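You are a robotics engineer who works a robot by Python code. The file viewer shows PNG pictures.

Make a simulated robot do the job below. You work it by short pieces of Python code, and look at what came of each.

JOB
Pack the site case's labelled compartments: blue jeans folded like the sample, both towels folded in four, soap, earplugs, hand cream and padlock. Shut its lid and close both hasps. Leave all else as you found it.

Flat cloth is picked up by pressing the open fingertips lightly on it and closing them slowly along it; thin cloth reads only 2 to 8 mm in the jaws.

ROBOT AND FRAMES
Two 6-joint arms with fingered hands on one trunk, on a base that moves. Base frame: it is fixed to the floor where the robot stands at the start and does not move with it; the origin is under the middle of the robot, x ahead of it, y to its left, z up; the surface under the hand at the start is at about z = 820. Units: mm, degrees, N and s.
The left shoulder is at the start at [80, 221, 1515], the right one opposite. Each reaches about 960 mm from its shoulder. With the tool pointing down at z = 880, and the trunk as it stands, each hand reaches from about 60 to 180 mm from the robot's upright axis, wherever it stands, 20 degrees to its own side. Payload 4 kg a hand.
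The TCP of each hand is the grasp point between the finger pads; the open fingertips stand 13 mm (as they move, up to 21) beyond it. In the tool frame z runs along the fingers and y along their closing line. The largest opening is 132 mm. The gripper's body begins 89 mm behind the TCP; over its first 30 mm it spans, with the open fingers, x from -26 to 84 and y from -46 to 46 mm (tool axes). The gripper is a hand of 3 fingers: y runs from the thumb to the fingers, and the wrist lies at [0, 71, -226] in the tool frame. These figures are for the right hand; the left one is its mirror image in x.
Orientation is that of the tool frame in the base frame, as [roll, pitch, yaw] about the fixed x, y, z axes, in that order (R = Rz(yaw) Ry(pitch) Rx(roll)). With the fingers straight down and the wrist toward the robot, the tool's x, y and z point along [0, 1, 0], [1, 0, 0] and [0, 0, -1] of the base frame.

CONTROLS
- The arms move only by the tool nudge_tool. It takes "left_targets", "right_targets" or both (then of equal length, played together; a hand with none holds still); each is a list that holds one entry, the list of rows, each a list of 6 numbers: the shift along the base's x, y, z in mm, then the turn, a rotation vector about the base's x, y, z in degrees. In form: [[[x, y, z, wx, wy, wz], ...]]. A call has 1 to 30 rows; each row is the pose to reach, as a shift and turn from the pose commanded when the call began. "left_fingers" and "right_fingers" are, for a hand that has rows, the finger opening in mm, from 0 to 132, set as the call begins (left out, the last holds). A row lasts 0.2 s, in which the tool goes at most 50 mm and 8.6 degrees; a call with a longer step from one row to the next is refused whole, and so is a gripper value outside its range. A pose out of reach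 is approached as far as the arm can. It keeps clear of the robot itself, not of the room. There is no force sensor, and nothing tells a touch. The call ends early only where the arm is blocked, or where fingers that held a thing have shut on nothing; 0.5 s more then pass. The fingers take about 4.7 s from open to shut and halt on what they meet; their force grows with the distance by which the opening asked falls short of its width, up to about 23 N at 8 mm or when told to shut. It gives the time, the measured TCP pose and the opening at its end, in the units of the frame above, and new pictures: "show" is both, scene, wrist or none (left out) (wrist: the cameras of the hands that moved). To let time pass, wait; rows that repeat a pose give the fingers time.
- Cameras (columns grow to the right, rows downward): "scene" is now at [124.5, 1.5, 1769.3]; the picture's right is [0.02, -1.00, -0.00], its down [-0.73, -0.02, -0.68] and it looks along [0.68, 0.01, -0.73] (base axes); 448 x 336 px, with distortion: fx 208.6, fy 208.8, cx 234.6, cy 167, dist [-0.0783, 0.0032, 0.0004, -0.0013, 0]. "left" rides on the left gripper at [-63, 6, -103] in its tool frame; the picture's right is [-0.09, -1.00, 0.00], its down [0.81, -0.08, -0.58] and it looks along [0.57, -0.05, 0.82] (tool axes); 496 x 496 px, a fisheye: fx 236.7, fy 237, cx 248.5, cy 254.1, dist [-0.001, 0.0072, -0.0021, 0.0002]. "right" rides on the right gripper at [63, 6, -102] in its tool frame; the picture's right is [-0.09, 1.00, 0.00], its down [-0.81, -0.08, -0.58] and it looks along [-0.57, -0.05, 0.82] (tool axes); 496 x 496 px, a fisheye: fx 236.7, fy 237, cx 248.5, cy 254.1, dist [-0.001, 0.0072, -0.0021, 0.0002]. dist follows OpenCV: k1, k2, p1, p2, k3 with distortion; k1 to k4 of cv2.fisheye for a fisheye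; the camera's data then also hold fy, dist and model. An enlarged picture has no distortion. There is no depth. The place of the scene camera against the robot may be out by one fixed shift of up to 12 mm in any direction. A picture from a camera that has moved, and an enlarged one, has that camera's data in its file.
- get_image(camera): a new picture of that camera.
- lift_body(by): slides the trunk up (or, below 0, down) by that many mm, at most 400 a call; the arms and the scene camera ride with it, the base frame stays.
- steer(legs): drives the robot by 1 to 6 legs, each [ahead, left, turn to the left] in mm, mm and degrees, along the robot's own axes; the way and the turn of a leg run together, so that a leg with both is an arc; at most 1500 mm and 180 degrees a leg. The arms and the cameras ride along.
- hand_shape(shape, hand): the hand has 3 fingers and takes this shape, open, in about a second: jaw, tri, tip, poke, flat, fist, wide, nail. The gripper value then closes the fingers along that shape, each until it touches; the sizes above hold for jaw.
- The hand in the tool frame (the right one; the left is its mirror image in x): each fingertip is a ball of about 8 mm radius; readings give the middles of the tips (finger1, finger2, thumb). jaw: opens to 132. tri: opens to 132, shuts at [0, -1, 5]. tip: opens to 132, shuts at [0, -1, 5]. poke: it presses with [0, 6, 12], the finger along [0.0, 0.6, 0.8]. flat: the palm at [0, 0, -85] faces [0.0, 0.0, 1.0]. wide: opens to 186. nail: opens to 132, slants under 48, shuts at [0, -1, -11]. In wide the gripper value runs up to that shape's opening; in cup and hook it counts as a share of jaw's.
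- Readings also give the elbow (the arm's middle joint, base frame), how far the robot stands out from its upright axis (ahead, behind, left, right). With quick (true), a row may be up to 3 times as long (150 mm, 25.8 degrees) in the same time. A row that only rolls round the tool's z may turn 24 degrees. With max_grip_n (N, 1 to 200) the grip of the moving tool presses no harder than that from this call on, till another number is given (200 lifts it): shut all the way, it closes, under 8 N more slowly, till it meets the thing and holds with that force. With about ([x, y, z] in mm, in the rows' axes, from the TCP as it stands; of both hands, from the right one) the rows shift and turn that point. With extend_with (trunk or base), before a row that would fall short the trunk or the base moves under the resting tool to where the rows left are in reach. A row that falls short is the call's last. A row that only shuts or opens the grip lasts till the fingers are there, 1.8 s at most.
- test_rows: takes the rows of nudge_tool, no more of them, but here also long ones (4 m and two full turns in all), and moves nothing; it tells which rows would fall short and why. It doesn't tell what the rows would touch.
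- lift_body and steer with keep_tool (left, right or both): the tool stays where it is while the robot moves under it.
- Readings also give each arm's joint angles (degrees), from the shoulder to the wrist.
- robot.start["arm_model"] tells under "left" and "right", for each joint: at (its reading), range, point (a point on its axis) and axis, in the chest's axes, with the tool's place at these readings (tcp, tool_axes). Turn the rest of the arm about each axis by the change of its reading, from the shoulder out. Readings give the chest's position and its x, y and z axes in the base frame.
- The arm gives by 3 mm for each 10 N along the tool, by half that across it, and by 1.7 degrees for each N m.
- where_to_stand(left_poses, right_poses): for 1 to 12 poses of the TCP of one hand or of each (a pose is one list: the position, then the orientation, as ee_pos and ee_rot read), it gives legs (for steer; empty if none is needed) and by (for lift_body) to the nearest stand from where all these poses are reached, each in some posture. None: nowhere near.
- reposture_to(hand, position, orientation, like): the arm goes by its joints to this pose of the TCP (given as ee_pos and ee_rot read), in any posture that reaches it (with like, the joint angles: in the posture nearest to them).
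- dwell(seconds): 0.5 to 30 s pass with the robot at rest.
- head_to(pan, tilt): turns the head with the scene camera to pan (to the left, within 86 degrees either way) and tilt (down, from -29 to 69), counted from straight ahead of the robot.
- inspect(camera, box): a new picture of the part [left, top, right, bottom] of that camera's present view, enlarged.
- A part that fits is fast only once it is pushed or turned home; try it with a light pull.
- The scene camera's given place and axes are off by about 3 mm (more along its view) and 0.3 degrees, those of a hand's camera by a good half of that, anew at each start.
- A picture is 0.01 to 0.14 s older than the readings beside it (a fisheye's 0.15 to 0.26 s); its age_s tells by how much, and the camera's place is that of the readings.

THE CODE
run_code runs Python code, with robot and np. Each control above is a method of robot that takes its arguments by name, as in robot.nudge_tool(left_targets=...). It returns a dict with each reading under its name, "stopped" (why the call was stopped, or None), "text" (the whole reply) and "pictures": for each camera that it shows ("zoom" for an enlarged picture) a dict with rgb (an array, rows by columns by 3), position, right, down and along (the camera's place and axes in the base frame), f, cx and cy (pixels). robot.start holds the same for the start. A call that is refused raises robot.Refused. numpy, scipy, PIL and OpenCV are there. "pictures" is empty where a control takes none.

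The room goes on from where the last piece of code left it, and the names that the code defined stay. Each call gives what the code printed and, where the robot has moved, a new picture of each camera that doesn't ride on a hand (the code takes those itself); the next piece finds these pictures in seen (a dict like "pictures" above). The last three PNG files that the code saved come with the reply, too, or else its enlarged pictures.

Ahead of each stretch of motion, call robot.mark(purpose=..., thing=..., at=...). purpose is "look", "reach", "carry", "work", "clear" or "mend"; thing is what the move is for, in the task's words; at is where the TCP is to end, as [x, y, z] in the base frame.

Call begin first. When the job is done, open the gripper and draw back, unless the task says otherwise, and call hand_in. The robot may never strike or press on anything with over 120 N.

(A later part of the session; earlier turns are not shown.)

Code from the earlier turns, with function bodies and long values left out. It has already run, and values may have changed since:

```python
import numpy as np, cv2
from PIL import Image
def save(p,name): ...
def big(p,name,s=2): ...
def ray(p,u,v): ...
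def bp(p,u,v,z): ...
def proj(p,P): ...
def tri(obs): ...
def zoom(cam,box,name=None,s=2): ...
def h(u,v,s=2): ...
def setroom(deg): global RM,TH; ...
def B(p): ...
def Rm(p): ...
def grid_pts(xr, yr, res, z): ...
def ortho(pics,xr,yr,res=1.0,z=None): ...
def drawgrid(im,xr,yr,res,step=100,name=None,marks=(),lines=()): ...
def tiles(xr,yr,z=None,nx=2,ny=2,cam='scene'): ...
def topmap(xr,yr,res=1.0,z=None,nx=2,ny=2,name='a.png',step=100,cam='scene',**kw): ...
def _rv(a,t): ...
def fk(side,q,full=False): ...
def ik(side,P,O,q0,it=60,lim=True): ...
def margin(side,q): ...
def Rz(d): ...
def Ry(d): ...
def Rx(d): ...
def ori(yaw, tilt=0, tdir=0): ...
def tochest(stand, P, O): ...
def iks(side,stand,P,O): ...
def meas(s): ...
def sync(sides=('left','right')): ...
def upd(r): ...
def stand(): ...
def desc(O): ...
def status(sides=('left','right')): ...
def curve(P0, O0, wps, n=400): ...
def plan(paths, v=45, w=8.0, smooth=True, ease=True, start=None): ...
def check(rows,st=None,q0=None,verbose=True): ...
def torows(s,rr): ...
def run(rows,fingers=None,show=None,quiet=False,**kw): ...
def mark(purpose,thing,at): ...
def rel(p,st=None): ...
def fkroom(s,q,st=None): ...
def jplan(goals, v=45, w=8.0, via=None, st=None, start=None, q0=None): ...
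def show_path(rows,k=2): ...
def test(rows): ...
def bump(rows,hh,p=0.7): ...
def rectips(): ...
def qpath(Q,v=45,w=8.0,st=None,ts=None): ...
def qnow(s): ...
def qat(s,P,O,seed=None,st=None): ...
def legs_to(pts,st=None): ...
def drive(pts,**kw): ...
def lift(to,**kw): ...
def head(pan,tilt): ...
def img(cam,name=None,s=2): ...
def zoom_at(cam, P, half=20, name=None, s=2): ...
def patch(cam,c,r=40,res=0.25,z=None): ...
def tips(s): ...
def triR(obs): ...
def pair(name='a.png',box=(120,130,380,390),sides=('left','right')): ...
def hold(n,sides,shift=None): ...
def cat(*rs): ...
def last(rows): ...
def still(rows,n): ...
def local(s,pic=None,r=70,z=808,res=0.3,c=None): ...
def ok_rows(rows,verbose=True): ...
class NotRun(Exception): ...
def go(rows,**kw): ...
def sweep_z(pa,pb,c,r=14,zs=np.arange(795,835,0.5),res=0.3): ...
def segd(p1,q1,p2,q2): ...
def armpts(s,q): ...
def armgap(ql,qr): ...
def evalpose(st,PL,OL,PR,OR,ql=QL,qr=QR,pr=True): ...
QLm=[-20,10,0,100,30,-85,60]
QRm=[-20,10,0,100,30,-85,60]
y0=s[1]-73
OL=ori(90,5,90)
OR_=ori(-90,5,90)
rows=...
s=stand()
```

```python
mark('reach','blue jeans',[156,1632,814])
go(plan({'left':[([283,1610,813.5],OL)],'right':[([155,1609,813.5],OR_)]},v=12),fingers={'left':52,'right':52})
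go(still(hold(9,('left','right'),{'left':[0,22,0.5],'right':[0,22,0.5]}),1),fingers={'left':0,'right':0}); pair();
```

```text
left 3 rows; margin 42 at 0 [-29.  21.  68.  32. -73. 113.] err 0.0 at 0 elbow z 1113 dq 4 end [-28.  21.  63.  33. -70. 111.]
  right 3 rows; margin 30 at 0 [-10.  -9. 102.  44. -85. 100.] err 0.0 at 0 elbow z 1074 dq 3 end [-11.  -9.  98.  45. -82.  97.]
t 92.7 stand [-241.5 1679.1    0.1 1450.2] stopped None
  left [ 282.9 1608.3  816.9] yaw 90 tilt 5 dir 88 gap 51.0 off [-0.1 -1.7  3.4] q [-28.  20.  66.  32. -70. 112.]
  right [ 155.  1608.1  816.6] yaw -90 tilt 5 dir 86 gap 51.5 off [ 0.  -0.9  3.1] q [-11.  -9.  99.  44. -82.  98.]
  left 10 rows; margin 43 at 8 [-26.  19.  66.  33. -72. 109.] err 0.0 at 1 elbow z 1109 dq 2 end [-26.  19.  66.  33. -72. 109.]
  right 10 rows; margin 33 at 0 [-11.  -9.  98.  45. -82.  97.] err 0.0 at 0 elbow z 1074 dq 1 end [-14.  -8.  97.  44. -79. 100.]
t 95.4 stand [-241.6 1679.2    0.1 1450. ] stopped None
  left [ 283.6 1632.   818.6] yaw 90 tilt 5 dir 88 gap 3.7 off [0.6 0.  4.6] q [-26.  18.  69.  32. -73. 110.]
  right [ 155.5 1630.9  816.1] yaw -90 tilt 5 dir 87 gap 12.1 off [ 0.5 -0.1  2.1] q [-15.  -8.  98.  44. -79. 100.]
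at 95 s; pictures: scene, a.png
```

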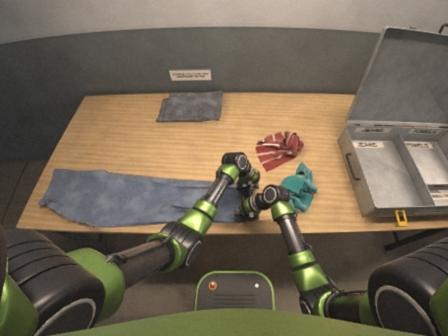

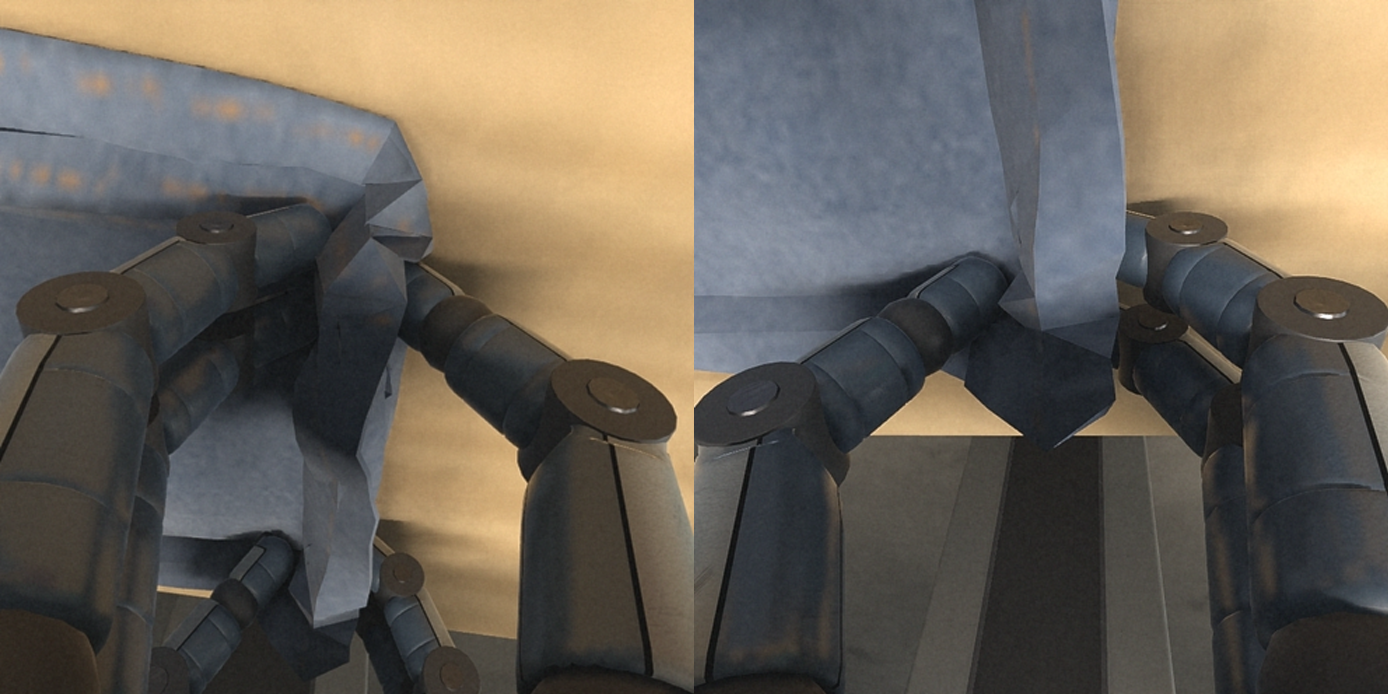

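```python
mark('work','blue jeans',[155,1730,1000])
wl=[([283,1640,860],ori(90,3,60)),([283,1675,935],ori(90,10,0)),([283,1730,1000],ori(90,20,0))]
wr=[([155,1640,860],ori(-90,3,60)),([155,1675,935],ori(-90,10,0)),([155,1730,1000],ori(-90,20,0))]
go(plan({'left':wl,'right':wr},v=[15,28,32])); pair('a.png',(60,60,440,440)); zoom('scene',[130,120,320,260],'b.png');
```

```text
left 9 rows; margin 26 at 8 [-15.   4. 115.  34. -89. 106.] err 0.0 at 0 elbow z 1079 dq 7 end [-15.   4. 115.  34. -89. 106.]
  right 9 rows; margin 21 at 8 [-40.  -6. 126.  19. -80. 126.] err 0.0 at 8 elbow z 1074 dq 5 end [-40.  -6. 126.  19. -80. 126.]
t 97.8 stand [-241.5 1679.1    0.1 1449.9] stopped None
  left [ 281.9 1730.4 1000.3] yaw 90 tilt 20 dir -0 gap 4.6 off [-1.1  0.4  0.3] q [-15.   4. 116.  34. -90. 107.]
  right [ 155.4 1729.8 1000. ] yaw -90 tilt 20 dir 1 gap 8.1 off [ 0.4 -0.2  0. ] q [-40.  -6. 126.  20. -80. 126.]
at 98 s; pictures: scene, a.png, b.png
```

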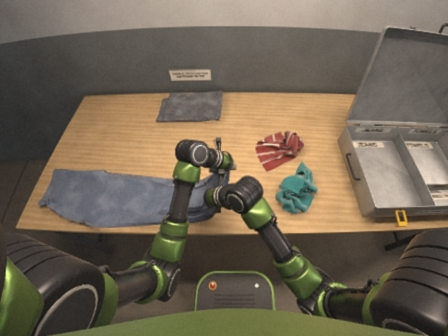

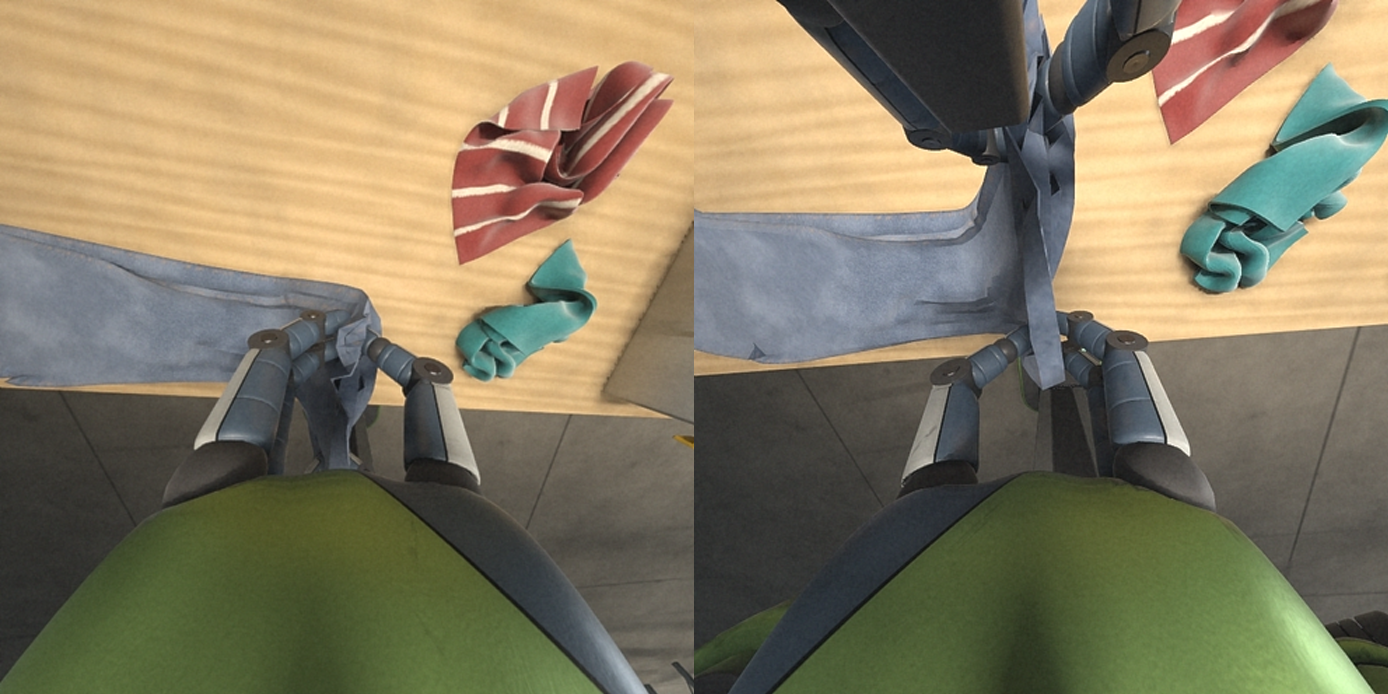

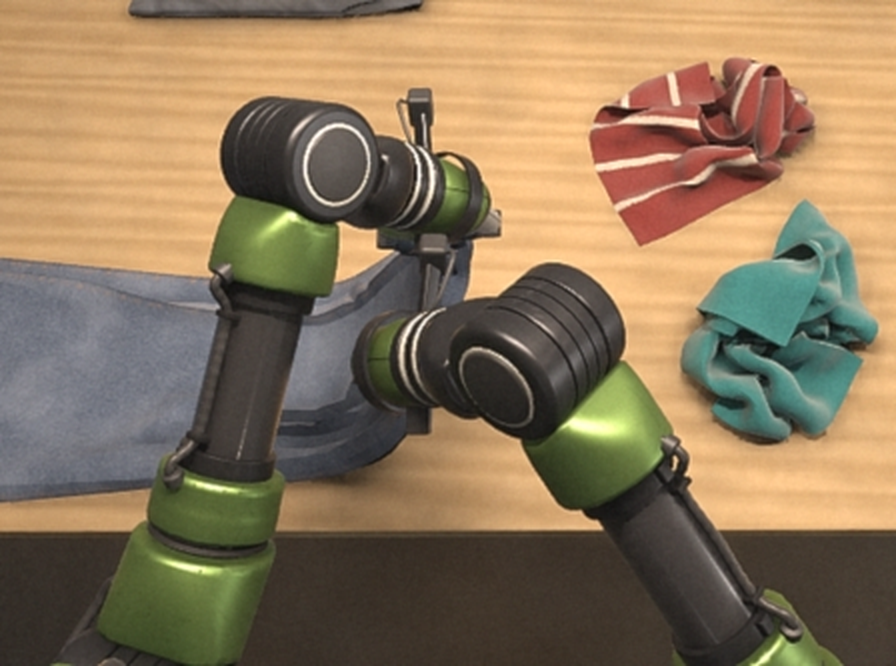

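```python
mark('work','blue jeans',[158,2185,838])
s=stand(); drive([(s[0],s[1]+400,0)])
wl=[([286,2150,940],ori(90,12,-20)),([287,2175,880],ori(90,12,-60)),([287,2188,838],ori(90,15,-90))]
wr=[([158,2150,940],ori(-90,12,-20)),([159,2175,880],ori(-90,12,-60)),([159,2188,838],ori(-90,15,-90))]
go(plan({'left':wl,'right':wr},v=[30,28,20])); pair('a.png',(60,60,440,440))
PJ,im=topmap([50,550],[1800,2700],0.8,z=812,nx=1,ny=3,step=50,name='b.png')
```

```text
t 100.7 stand [-235.7 2083.7   -0.1 1449.9] stopped None
  left [ 284.  2131.7 1000.4] yaw 90 tilt 20 dir 1 gap 4.6 off [0. 0. 0.] q [-15.   4. 116.  33. -89. 107.]
  right [ 157.  2131.4  999.8] yaw -90 tilt 20 dir 1 gap 7.9 off [0. 0. 0.] q [-40.  -6. 126.  20. -80. 126.]
  left 7 rows; margin 25 at 6 [  1.  10.  78.  55. -90.  88.] err 0.0 at 3 elbow z 1079 dq 6 end [  1.  10.  78.  55. -90.  88.]
  right 7 rows; margin 26 at 0 [-40.  -5. 121.  20. -80. 127.] err 0.0 at 3 elbow z 1074 dq 7 end [-45.  10.  84.  18. -76. 133.]
t 103.0 stand [-235.7 2084.    -0.1 1450. ] stopped None
  left [ 286.5 2190.1  838.7] yaw 90 tilt 15 dir -89 gap 4.8 off [-0.5  2.1  0.7] q [  2.  10.  78.  55. -90.  88.]
  right [ 158.6 2189.9  838.4] yaw -90 tilt 15 dir -90 gap 7.7 off [-0.4  1.9  0.4] q [-45.  10.  84.  18. -77. 134.]
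at 103 s; pictures: scene, a.png, b.png
```

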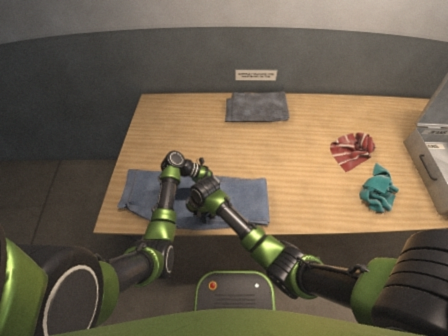

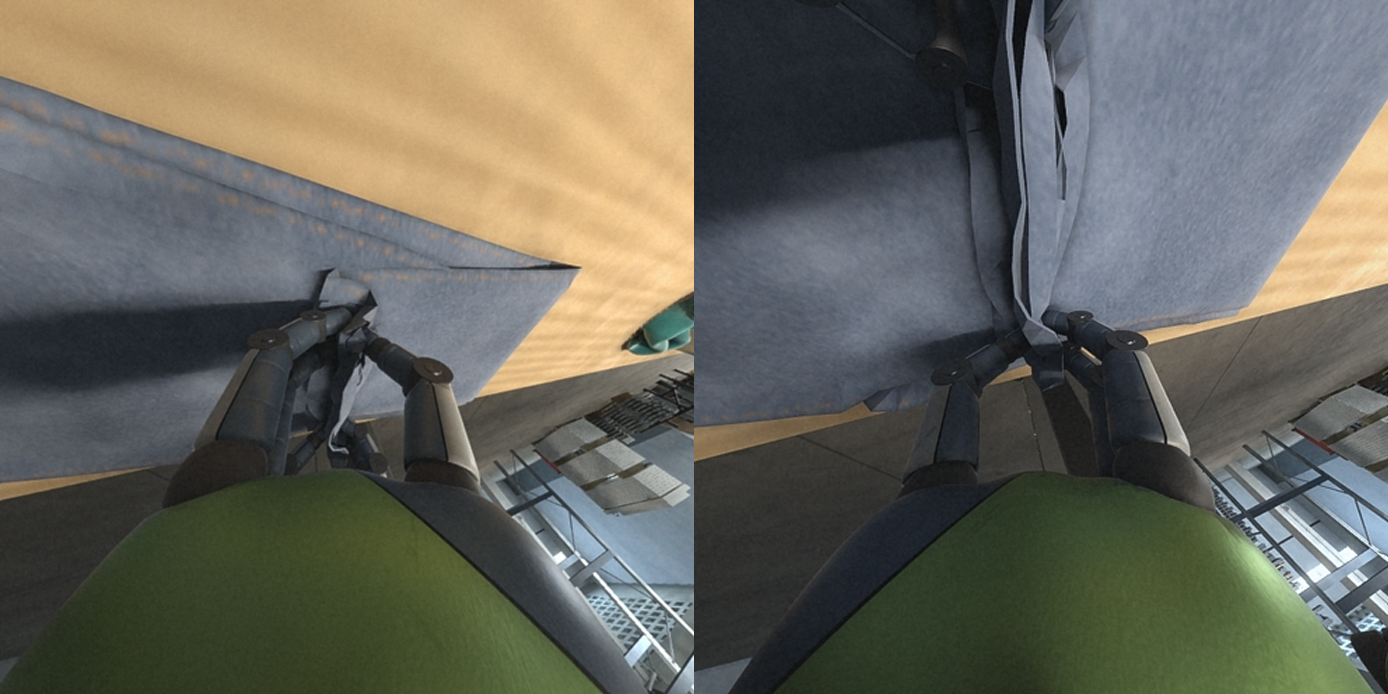

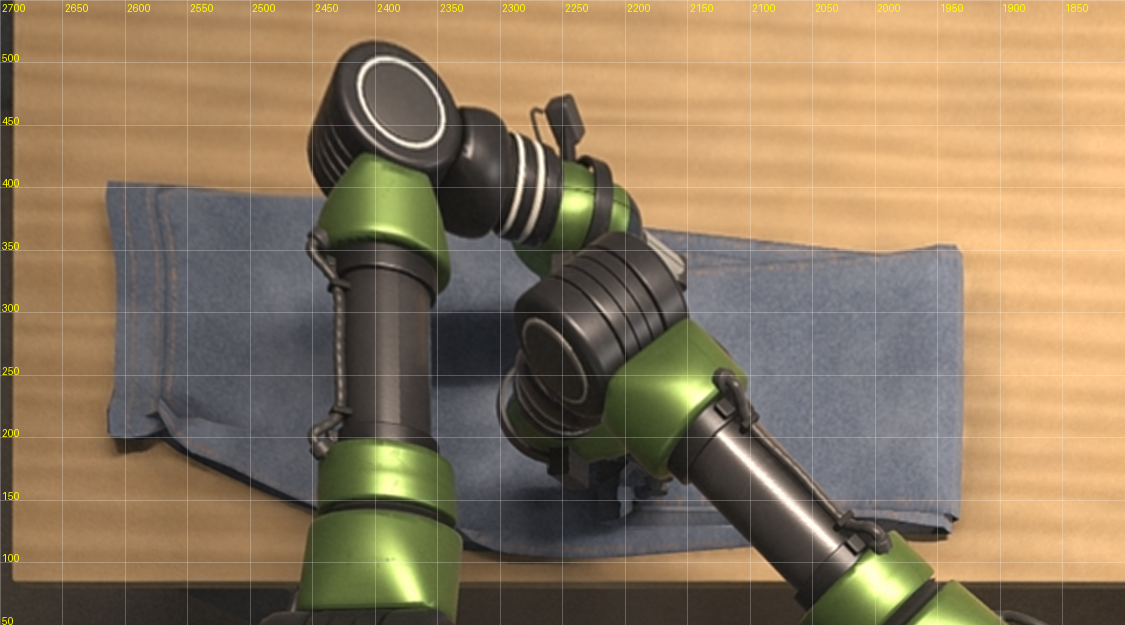

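```python
mark('clear','blue jeans',[200,2230,900])
OLt=ori(90,15,-90); ORt=ori(-90,15,-90)
wl=[([287,2196,837],OLt),([287,2240,837],OLt),([300,2245,870],ori(90,8,-90))]
wr=[([159,2196,837],ORt),([159,2240,837],ORt),([165,2245,870],ori(-90,8,-90))]
go(plan({'left':wl,'right':wr},v=[2.7,15,18]),fingers={'left':32,'right':32}); pair('a.png',(60,60,440,440));
```

```text
left 8 rows; margin 18 at 7 [  5.  12.  83.  48. -97.  90.] err 0.0 at 2 elbow z 1088 dq 4 end [  5.  12.  83.  48. -97.  90.]
  right 8 rows; margin 35 at 5 [-49.  16.  75.  17. -73. 137.] err 0.0 at 2 elbow z 1088 dq 5 end [-47.  14.  84.  22. -74. 135.]
t 106.1 stand [-235.7 2084.1   -0.1 1449.9] stopped None
  left [ 299.6 2244.9  870.1] yaw 90 tilt 8 dir -89 gap 32.3 off [-0.4 -0.1  0.1] q [  6.  12.  84.  48. -97.  90.]
  right [ 164.4 2245.1  870. ] yaw -90 tilt 8 dir -91 gap 31.0 off [-0.6  0.1  0. ] q [-47.  14.  84.  22. -74. 135.]
at 106 s; pictures: scene, a.png
```

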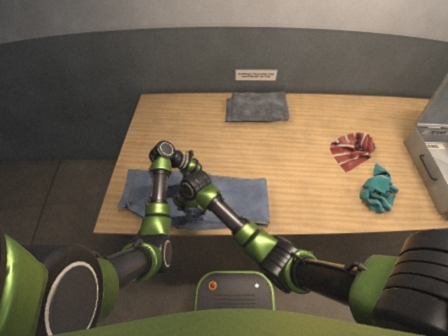

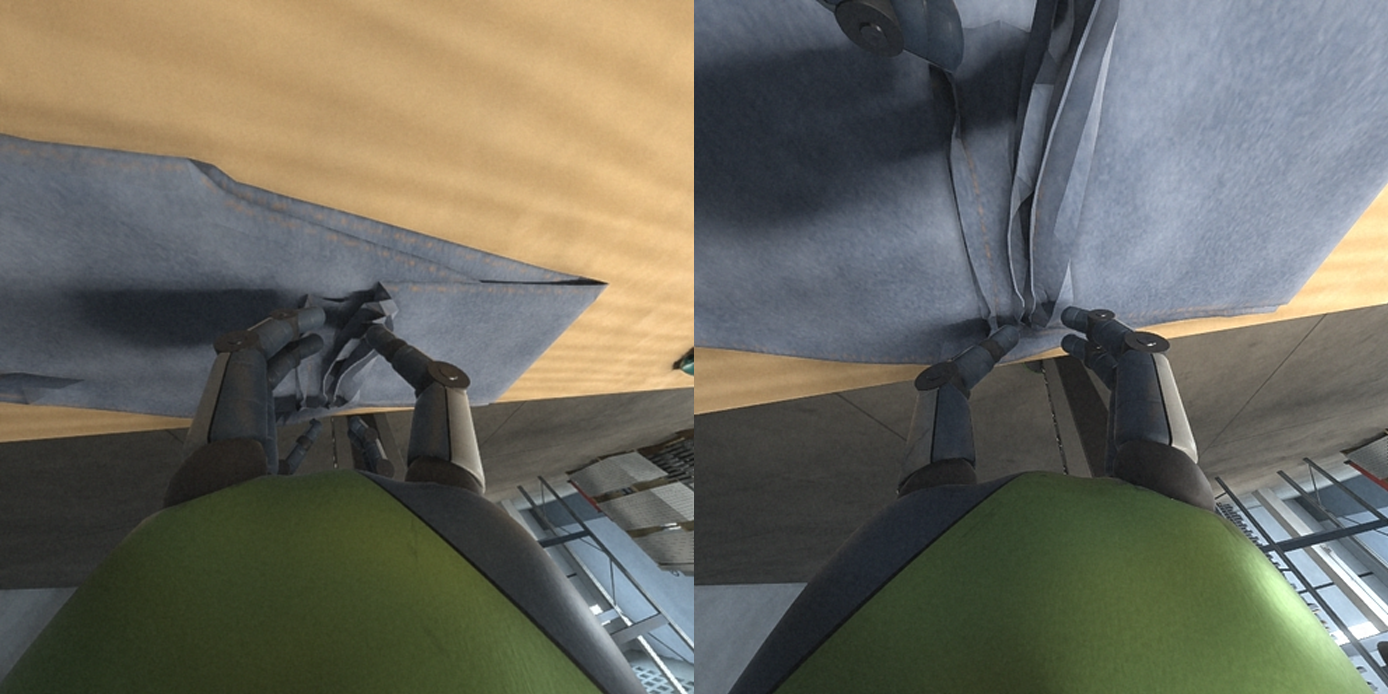

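```python
mark('reach','blue jeans',[222,2590,860])
s=stand(); drive([(s[0],s[1]+345,0)])
OL=ori(90,5,-90); OR_=ori(-90,5,-90)
go(plan({'left':[([376,2588,858],OL)],'right':[([226,2588,858],OR_)]},v=35),fingers={'left':46,'right':46})
pair('a.png',(100,100,400,400))
Image.fromarray(np.hstack([local('left',z=808),local('right',z=808)])).save('b.png')
PJ,im=topmap([50,550],[1800,2700],0.8,z=812,nx=1,ny=3,step=50,name='c.png')
```

```text
t 108.8 stand [-238.  2430.5   -0.6 1449.9] stopped None
  left [ 302.4 2585.9  870.3] yaw 90 tilt 8 dir -89 gap 32.3 off [0. 0. 0.] q [  5.  12.  84.  48. -97.  90.]
  right [ 167.3 2586.7  869.7] yaw -90 tilt 8 dir -92 gap 31.0 off [0. 0. 0.] q [-47.  14.  84.  22. -74. 135.]
  left 3 rows; margin 20 at 0 [  5.  16.  77.  47. -95.  89.] err 0.0 at 2 elbow z 1101 dq 7 end [  4.  25.  62.  45. -91.  86.]
  right 3 rows; margin 40 at 0 [-44.  16.  80.  24. -73. 132.] err 0.0 at 0 elbow z 1101 dq 4 end [-41.  20.  72.  28. -70. 126.]
t 110.0 stand [-238.  2430.6   -0.6 1449.9] stopped None
  left [ 375.8 2589.8  857.8] yaw 90 tilt 5 dir -92 gap 45.8 off [-0.2  1.8 -0.2] q [  4.  24.  64.  45. -92.  87.]
  right [ 226.2 2590.   857.7] yaw -90 tilt 5 dir -89 gap 44.9 off [ 0.2  2.  -0.3] q [-42.  20.  73.  27. -70. 127.]
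at 110 s; pictures: scene, a.png, b.png, c.png
```

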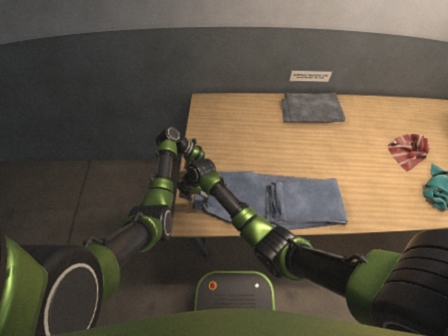

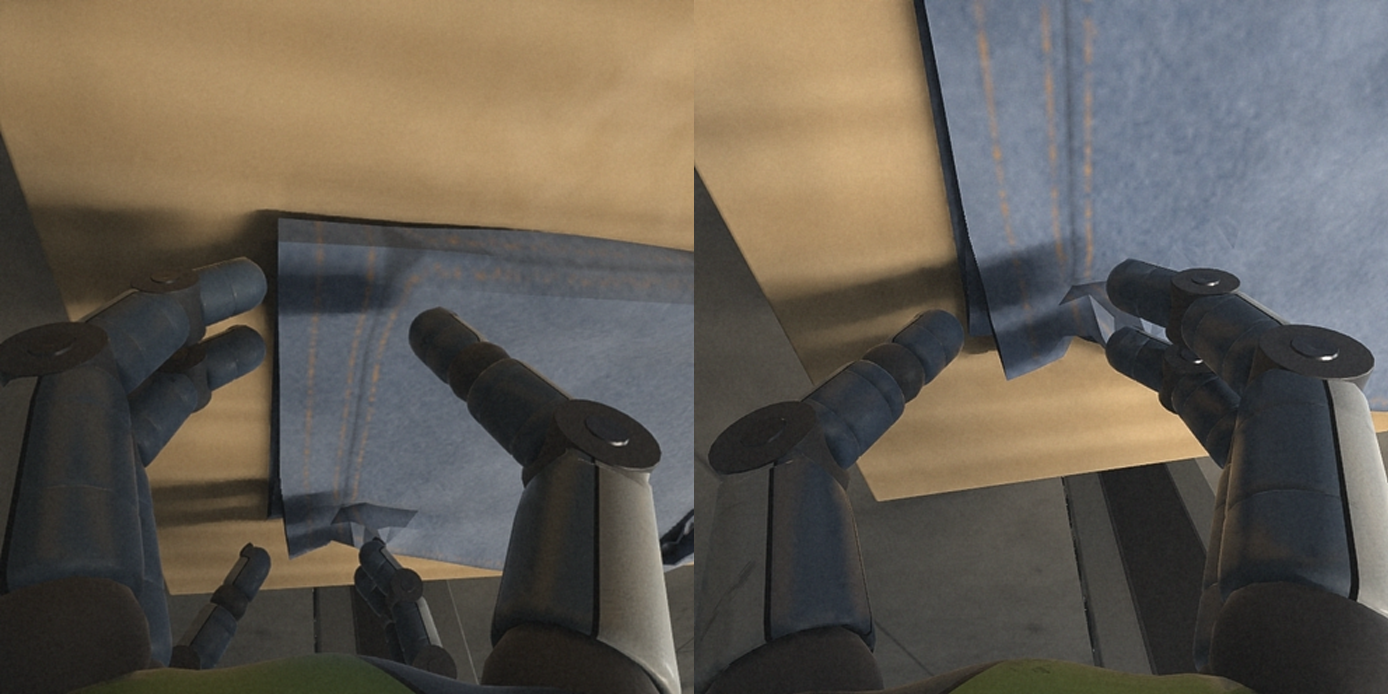

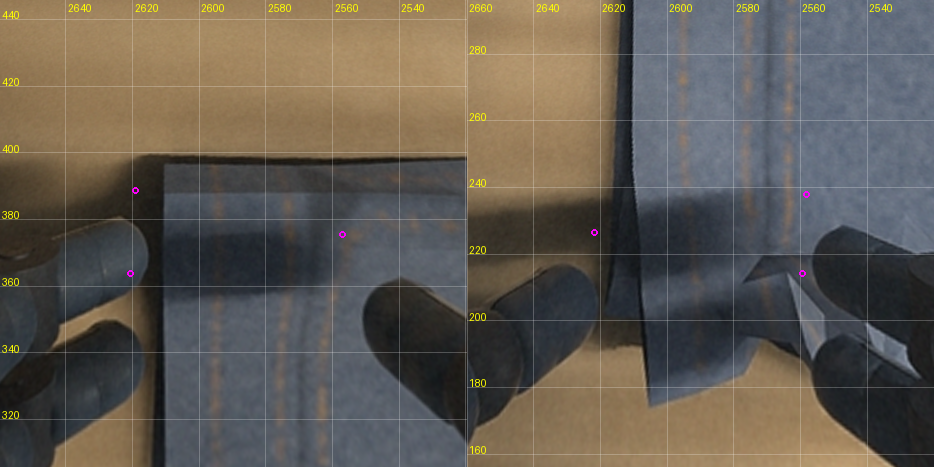

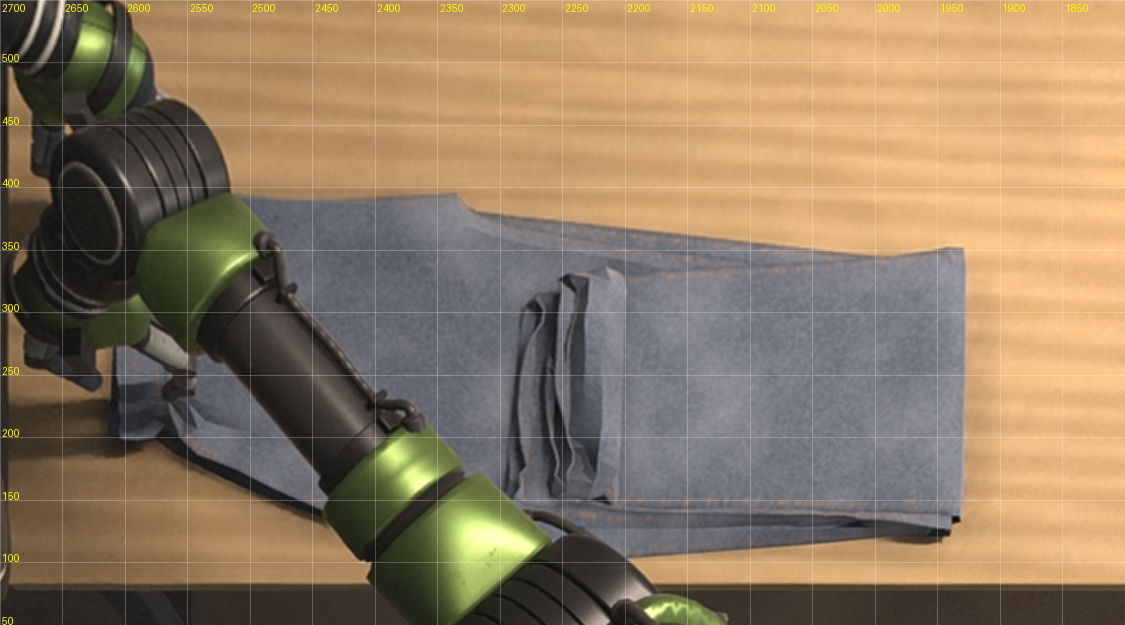

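```python
mark('reach','blue jeans',[226,2567,814])
go(plan({'left':[([372,2587,813.5],OL)],'right':[([227,2589,813.5],OR_)]},v=15),fingers={'left':50,'right':50})
go(still(hold(9,('left','right'),{'left':[0,-21,0.5],'right':[0,-21,0.5]}),1),fingers={'left':0,'right':0}); pair();
```

```text
left 3 rows; margin 26 at 0 [  3.  25.  60.  45. -89.  85.] err 0.0 at 0 elbow z 1128 dq 5 end [  3.  26.  53.  45. -85.  81.]
  right 3 rows; margin 47 at 0 [-41.  20.  69.  28. -68. 125.] err 0.0 at 0 elbow z 1113 dq 4 end [-41.  21.  63.  29. -63. 122.]
t 111.4 stand [-238.  2430.6   -0.6 1450.1] stopped None
  left [ 372.8 2589.3  816.5] yaw 90 tilt 5 dir -88 gap 50.2 off [0.8 2.3 3. ] q [  4.  25.  56.  45. -86.  81.]
  right [ 227.1 2591.7  816.5] yaw -90 tilt 5 dir -87 gap 49.1 off [0.1 2.7 3. ] q [-42.  21.  64.  29. -63. 123.]
  left 10 rows; margin 31 at 0 [  3.  26.  53.  45. -84.  81.] err 0.0 at 8 elbow z 1131 dq 3 end [  1.  26.  53.  45. -83.  82.]
  right 10 rows; margin 50 at 8 [-39.  19.  67.  30. -65. 121.] err 0.0 at 1 elbow z 1109 dq 1 end [-39.  19.  67.  30. -65. 121.]
t 114.1 stand [-238.  2430.6   -0.6 1450. ] stopped None
  left [ 372.9 2568.6  817. ] yaw 90 tilt 5 dir -88 gap 9.5 off [0.9 2.6 3. ] q [  2.  25.  56.  46. -84.  82.]
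  right [ 228.  2570.9  817.7] yaw -90 tilt 5 dir -86 gap 16.3 off [1.  2.9 3.7] q [-40.  19.  68.  29. -66. 122.]
at 114 s; pictures: scene, a.png
```

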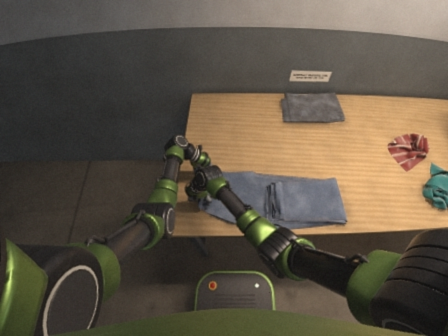

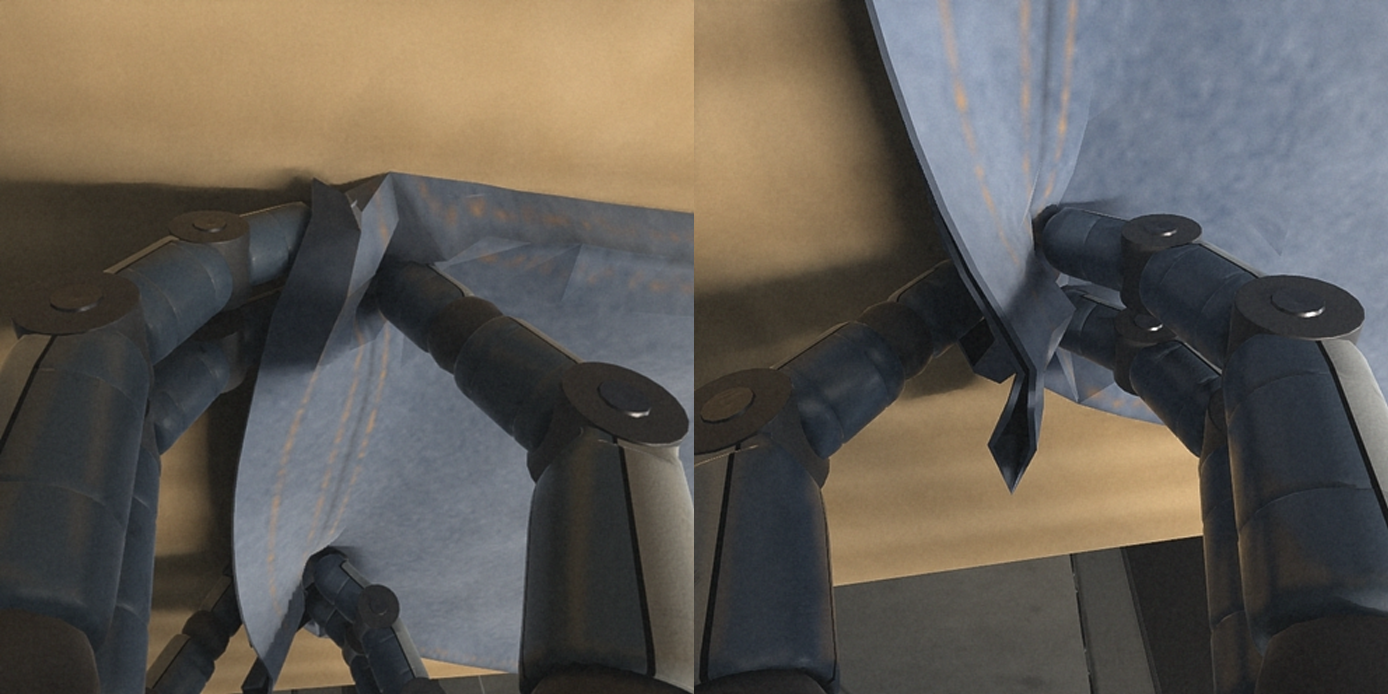

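```python
mark('work','blue jeans',[228,1970,848])
wl=[([372,2558,865],ori(90,3,-60)),([372,2515,950],ori(90,9,0)),([372,2440,1020],ori(90,18,0))]
wr=[([226,2558,865],ori(-90,3,-60)),([226,2515,950],ori(-90,9,0)),([226,2440,1020],ori(-90,18,0))]
go(plan({'left':wl,'right':wr},v=[17,30,35])); pair('a.png',(60,60,440,440))
s=stand(); drive([(s[0],s[1]-365,0)])
zoom('scene',[130,120,320,260],'b.png'); pair('c.png',(60,60,440,440));
```

```text
left 10 rows; margin 24 at 6 [ -7.  19.  88.  38. -91. 101.] err 0.0 at 4 elbow z 1108 dq 6 end [-16.  19.  98.  33. -88. 108.]
  right 10 rows; margin 25 at 9 [-27.   2. 122.  28. -89. 119.] err 0.0 at 9 elbow z 1077 dq 7 end [-27.   2. 122.  28. -89. 119.]
t 117.2 stand [-238.  2430.6   -0.6 1449.9] stopped None
  left [ 370.7 2441.2 1019. ] yaw 90 tilt 18 dir 0 gap 9.5 off [-1.3  1.2 -1. ] q [-16.  19. 100.  33. -89. 109.]
  right [ 226.  2440.8 1019.3] yaw -90 tilt 18 dir 0 gap 9.2 off [ 0.   0.8 -0.7] q [-28.   1. 122.  28. -89. 119.]
t 120.0 stand [-234.6 2062.2   -0.1 1449.9] stopped None
  left [ 370.9 2080.9 1018.9] yaw 90 tilt 18 dir 0 gap 9.5 off [0. 0. 0.] q [-16.  19. 100.  33. -89. 109.]
  right [ 226.3 2080.2 1019. ] yaw -90 tilt 18 dir 0 gap 9.0 off [0. 0. 0.] q [-28.   1. 122.  27. -89. 119.]
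at 121 s; pictures: scene, a.png, b.png, c.png
```

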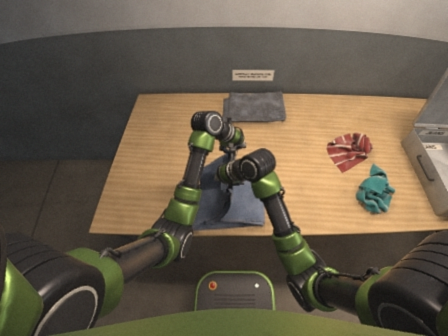

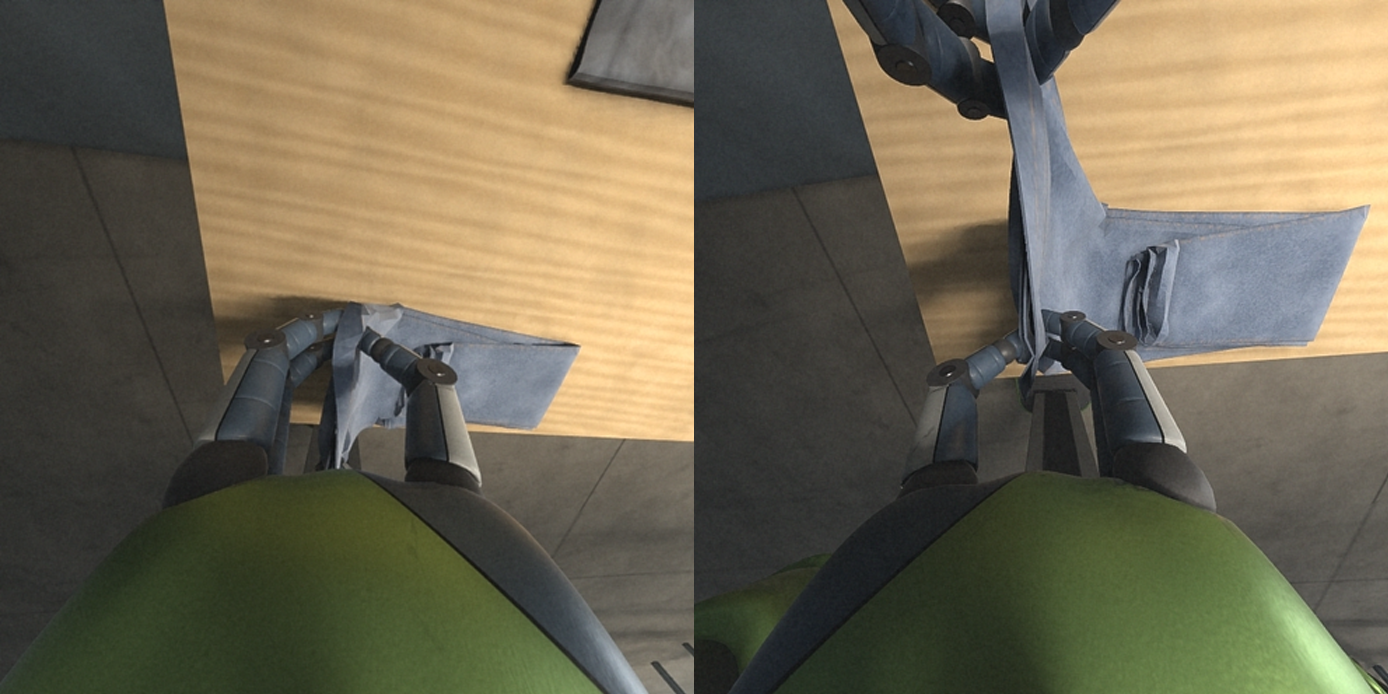

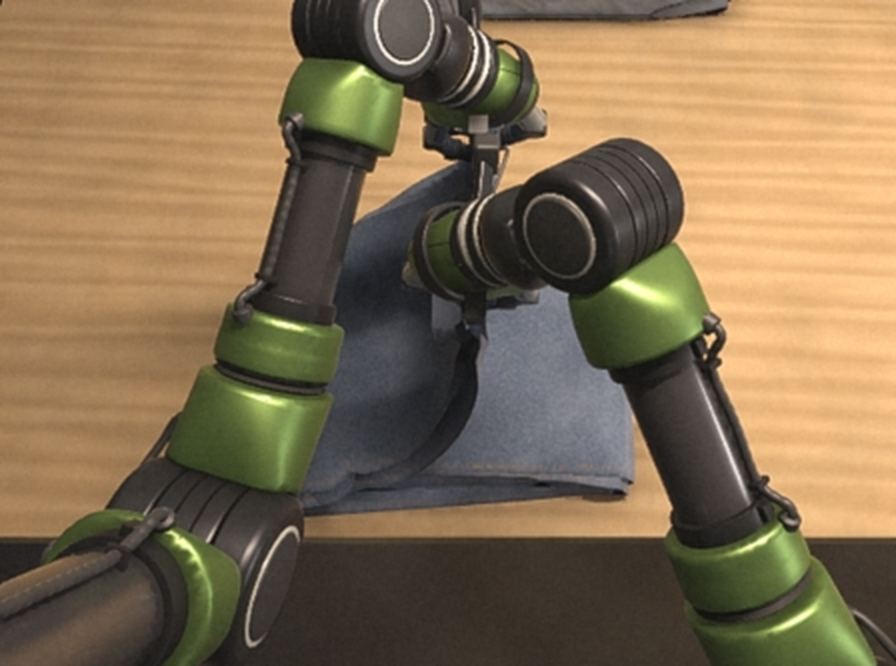

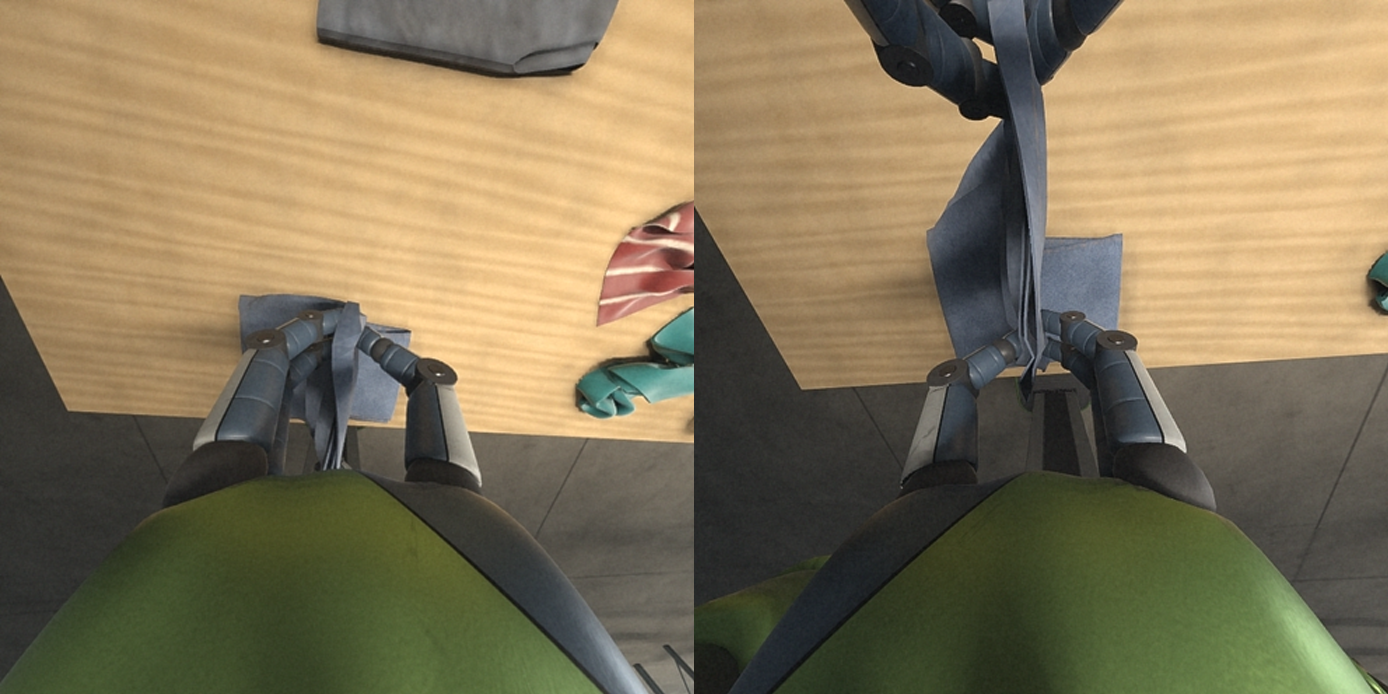

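```python
wl=[([371,2025,960],ori(90,18,50)),([371,1985,895],ori(90,26,80)),([371,1968,848],ori(90,34,90))]
wr=[([225,2025,960],ori(-90,18,50)),([225,1985,895],ori(-90,26,80)),([225,1968,848],ori(-90,34,90))]
go(plan({'left':wl,'right':wr},v=[32,30,20])); pair('a.png',(60,60,440,440))
PJ,im=topmap([50,550],[1800,2400],0.6,z=815,nx=1,ny=2,step=50,name='b.png')
```

```text
left 8 rows; margin 0 at 6 [-35.  59.   2.   8. -55. 120.] err 31.5 at 7 elbow z 1114 dq 34 end [-36.  59.   2.   6. -57. 123.]
  right 8 rows; margin 19 at 7 [  9.   2.  80.  73. -96.  80.] err 0.0 at 1 elbow z 1074 dq 9 end [  9.   2.  80.  73. -96.  80.]
NOT RUN: left hand would fall short: row 7, 8 (row 7: the arm is stretched; short by 6.0 mm and 1.0 degrees; no clear posture reaches the last pose from here; it does with the base 200.0 mm ahead and 0.0 to the left; with extend_with the robot looks for a place from which the rows are in reach)
left 
Traceback (most recent call last):
  File "code54", line 4, in <module>
    go(plan({'left':wl,'right':wr},v=[32,30,20])); pair('a.png',(60,60,440,440))
    ~~^^^^^^^^^^^^^^^^^^^^^^^^^^^^^^^^^^^^^^^^^^^
  File "code31", line 11, in go
    if not ok_rows(rows): raise NotRun()
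                          ^^^^^^^^^^^^^^
NotRun
at 121 s; pictures: scene
```

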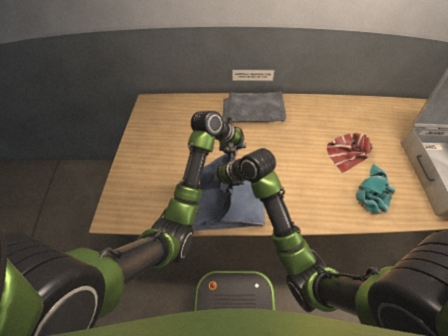

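```python
OLt=ori(90,16,70); ORt=ori(-90,30,90)
wl=[([371,2025,960],ori(90,16,25)),([371,1985,895],ori(90,16,55)),([371,1968,848],OLt)]
wr=[([225,2025,960],ori(-90,18,50)),([225,1985,895],ori(-90,25,80)),([225,1968,848],ORt)]
go(plan({'left':wl,'right':wr},v=[32,30,20])); pair('a.png',(60,60,440,440))
PJ,im=topmap([50,550],[1800,2400],0.6,z=815,nx=1,ny=2,step=50,name='b.png')
```

```text
left 8 rows; margin 29 at 0 [-19.  20.  94.  30. -86. 110.] err 0.0 at 7 elbow z 1111 dq 9 end [-31.  38.  43.  21. -64. 113.]
  right 8 rows; margin 20 at 7 [  7.   1.  83.  69. -95.  83.] err 0.0 at 1 elbow z 1074 dq 9 end [  7.   1.  83.  69. -95.  83.]
t 122.8 stand [-234.6 2062.    -0.1 1450. ] stopped None
  left [ 370.1 1965.3  847.3] yaw 91 tilt 16 dir 71 gap 9.5 off [-0.9 -2.7 -0.7] q [-32.  37.  44.  20. -65. 114.]
  right [ 225.3 1964.2  849.2] yaw -90 tilt 31 dir 89 gap 9.0 off [ 0.3 -3.8  1.2] q [  8.   1.  84.  70. -95.  82.]
at 123 s; pictures: scene, a.png, b.png
```

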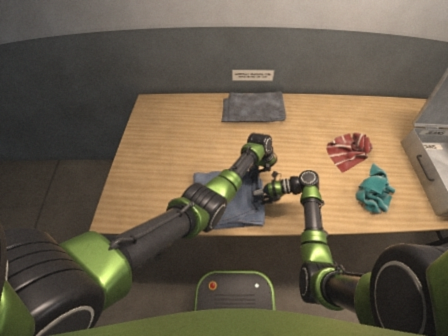

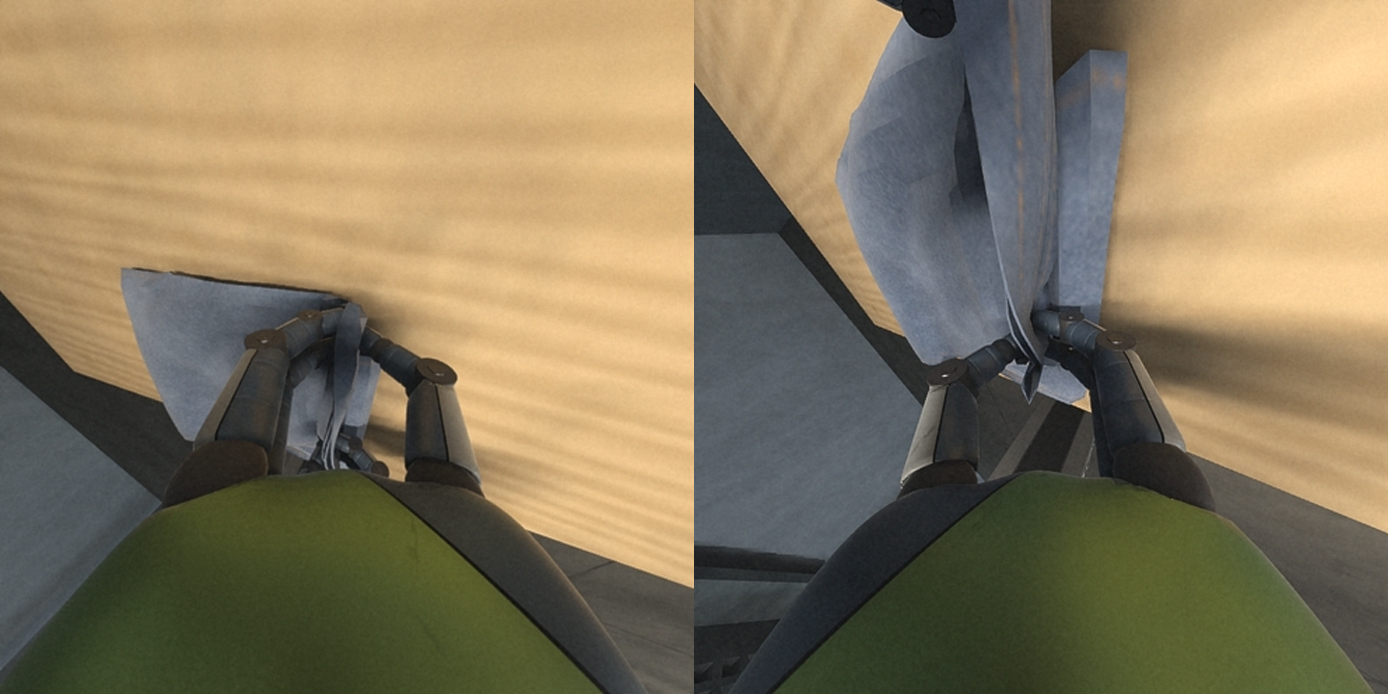

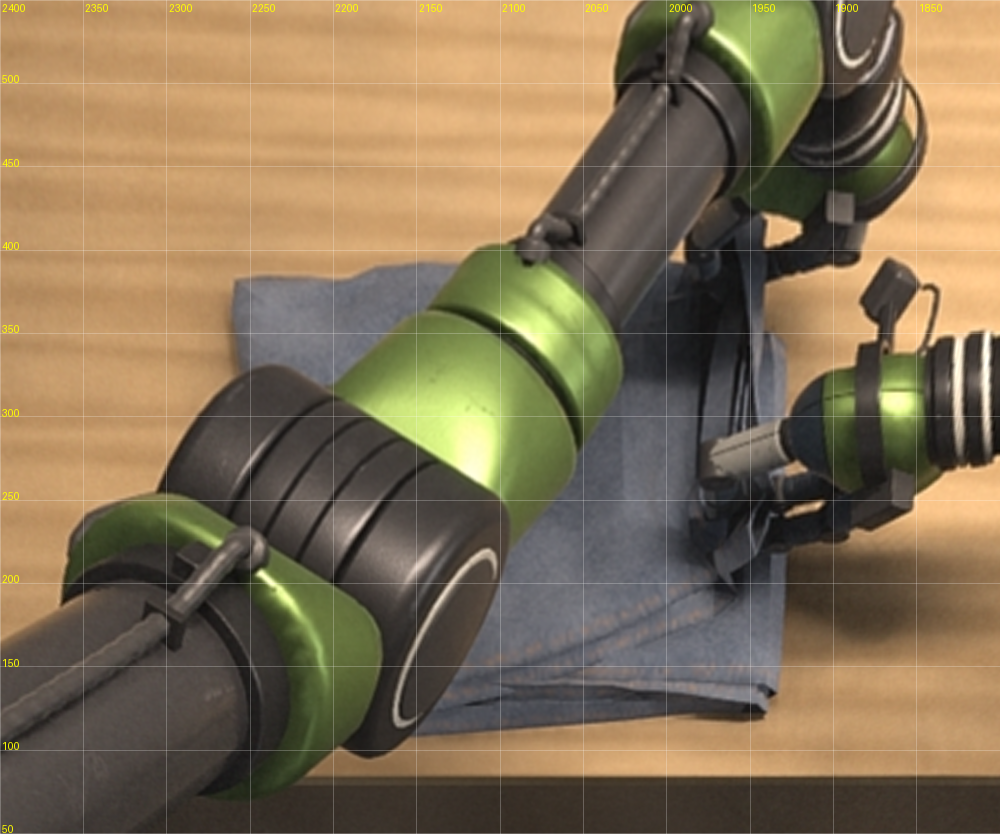

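```python
mark('clear','blue jeans',[225,1880,900])
wl=[([371,1960,845],OLt),([366,1905,843],ori(90,12,55)),([355,1880,900],ori(90,6,20))]
wr=[([225,1960,846],ORt),([225,1905,845],ORt),([205,1860,900],ori(-90,12,90))]
go(plan({'left':wl,'right':wr},v=[2.8,15,28]),fingers={'left':34,'right':34}); pair('a.png',(60,60,440,440))
PJ,im=topmap([50,550],[1800,2400],0.6,z=815,nx=1,ny=2,step=50,name='b.png')
```

```text
left 10 rows; margin 29 at 6 [-35.  43.  31.  26. -54. 111.] err 0.0 at 1 elbow z 1173 dq 9 end [-35.  37.  52.  31. -64. 115.]
  right 10 rows; margin 6 at 9 [  15.   -1.  102.   53. -109.   90.] err 0.0 at 2 elbow z 1075 dq 9 end [  15.   -1.  102.   53. -109.   90.]
t 126.6 stand [-234.6 2062.    -0.1 1449.9] stopped None
  left [ 353.8 1879.8  900. ] yaw 90 tilt 6 dir 21 gap 34.3 off [-1.2 -0.2  0. ] q [-35.  36.  54.  30. -65. 116.]
  right [ 204.4 1859.6  900.7] yaw -90 tilt 12 dir 89 gap 33.0 off [-0.6 -0.4  0.7] q [  15.   -1.  103.   54. -109.   90.]
at 127 s; pictures: scene, a.png, b.png
```

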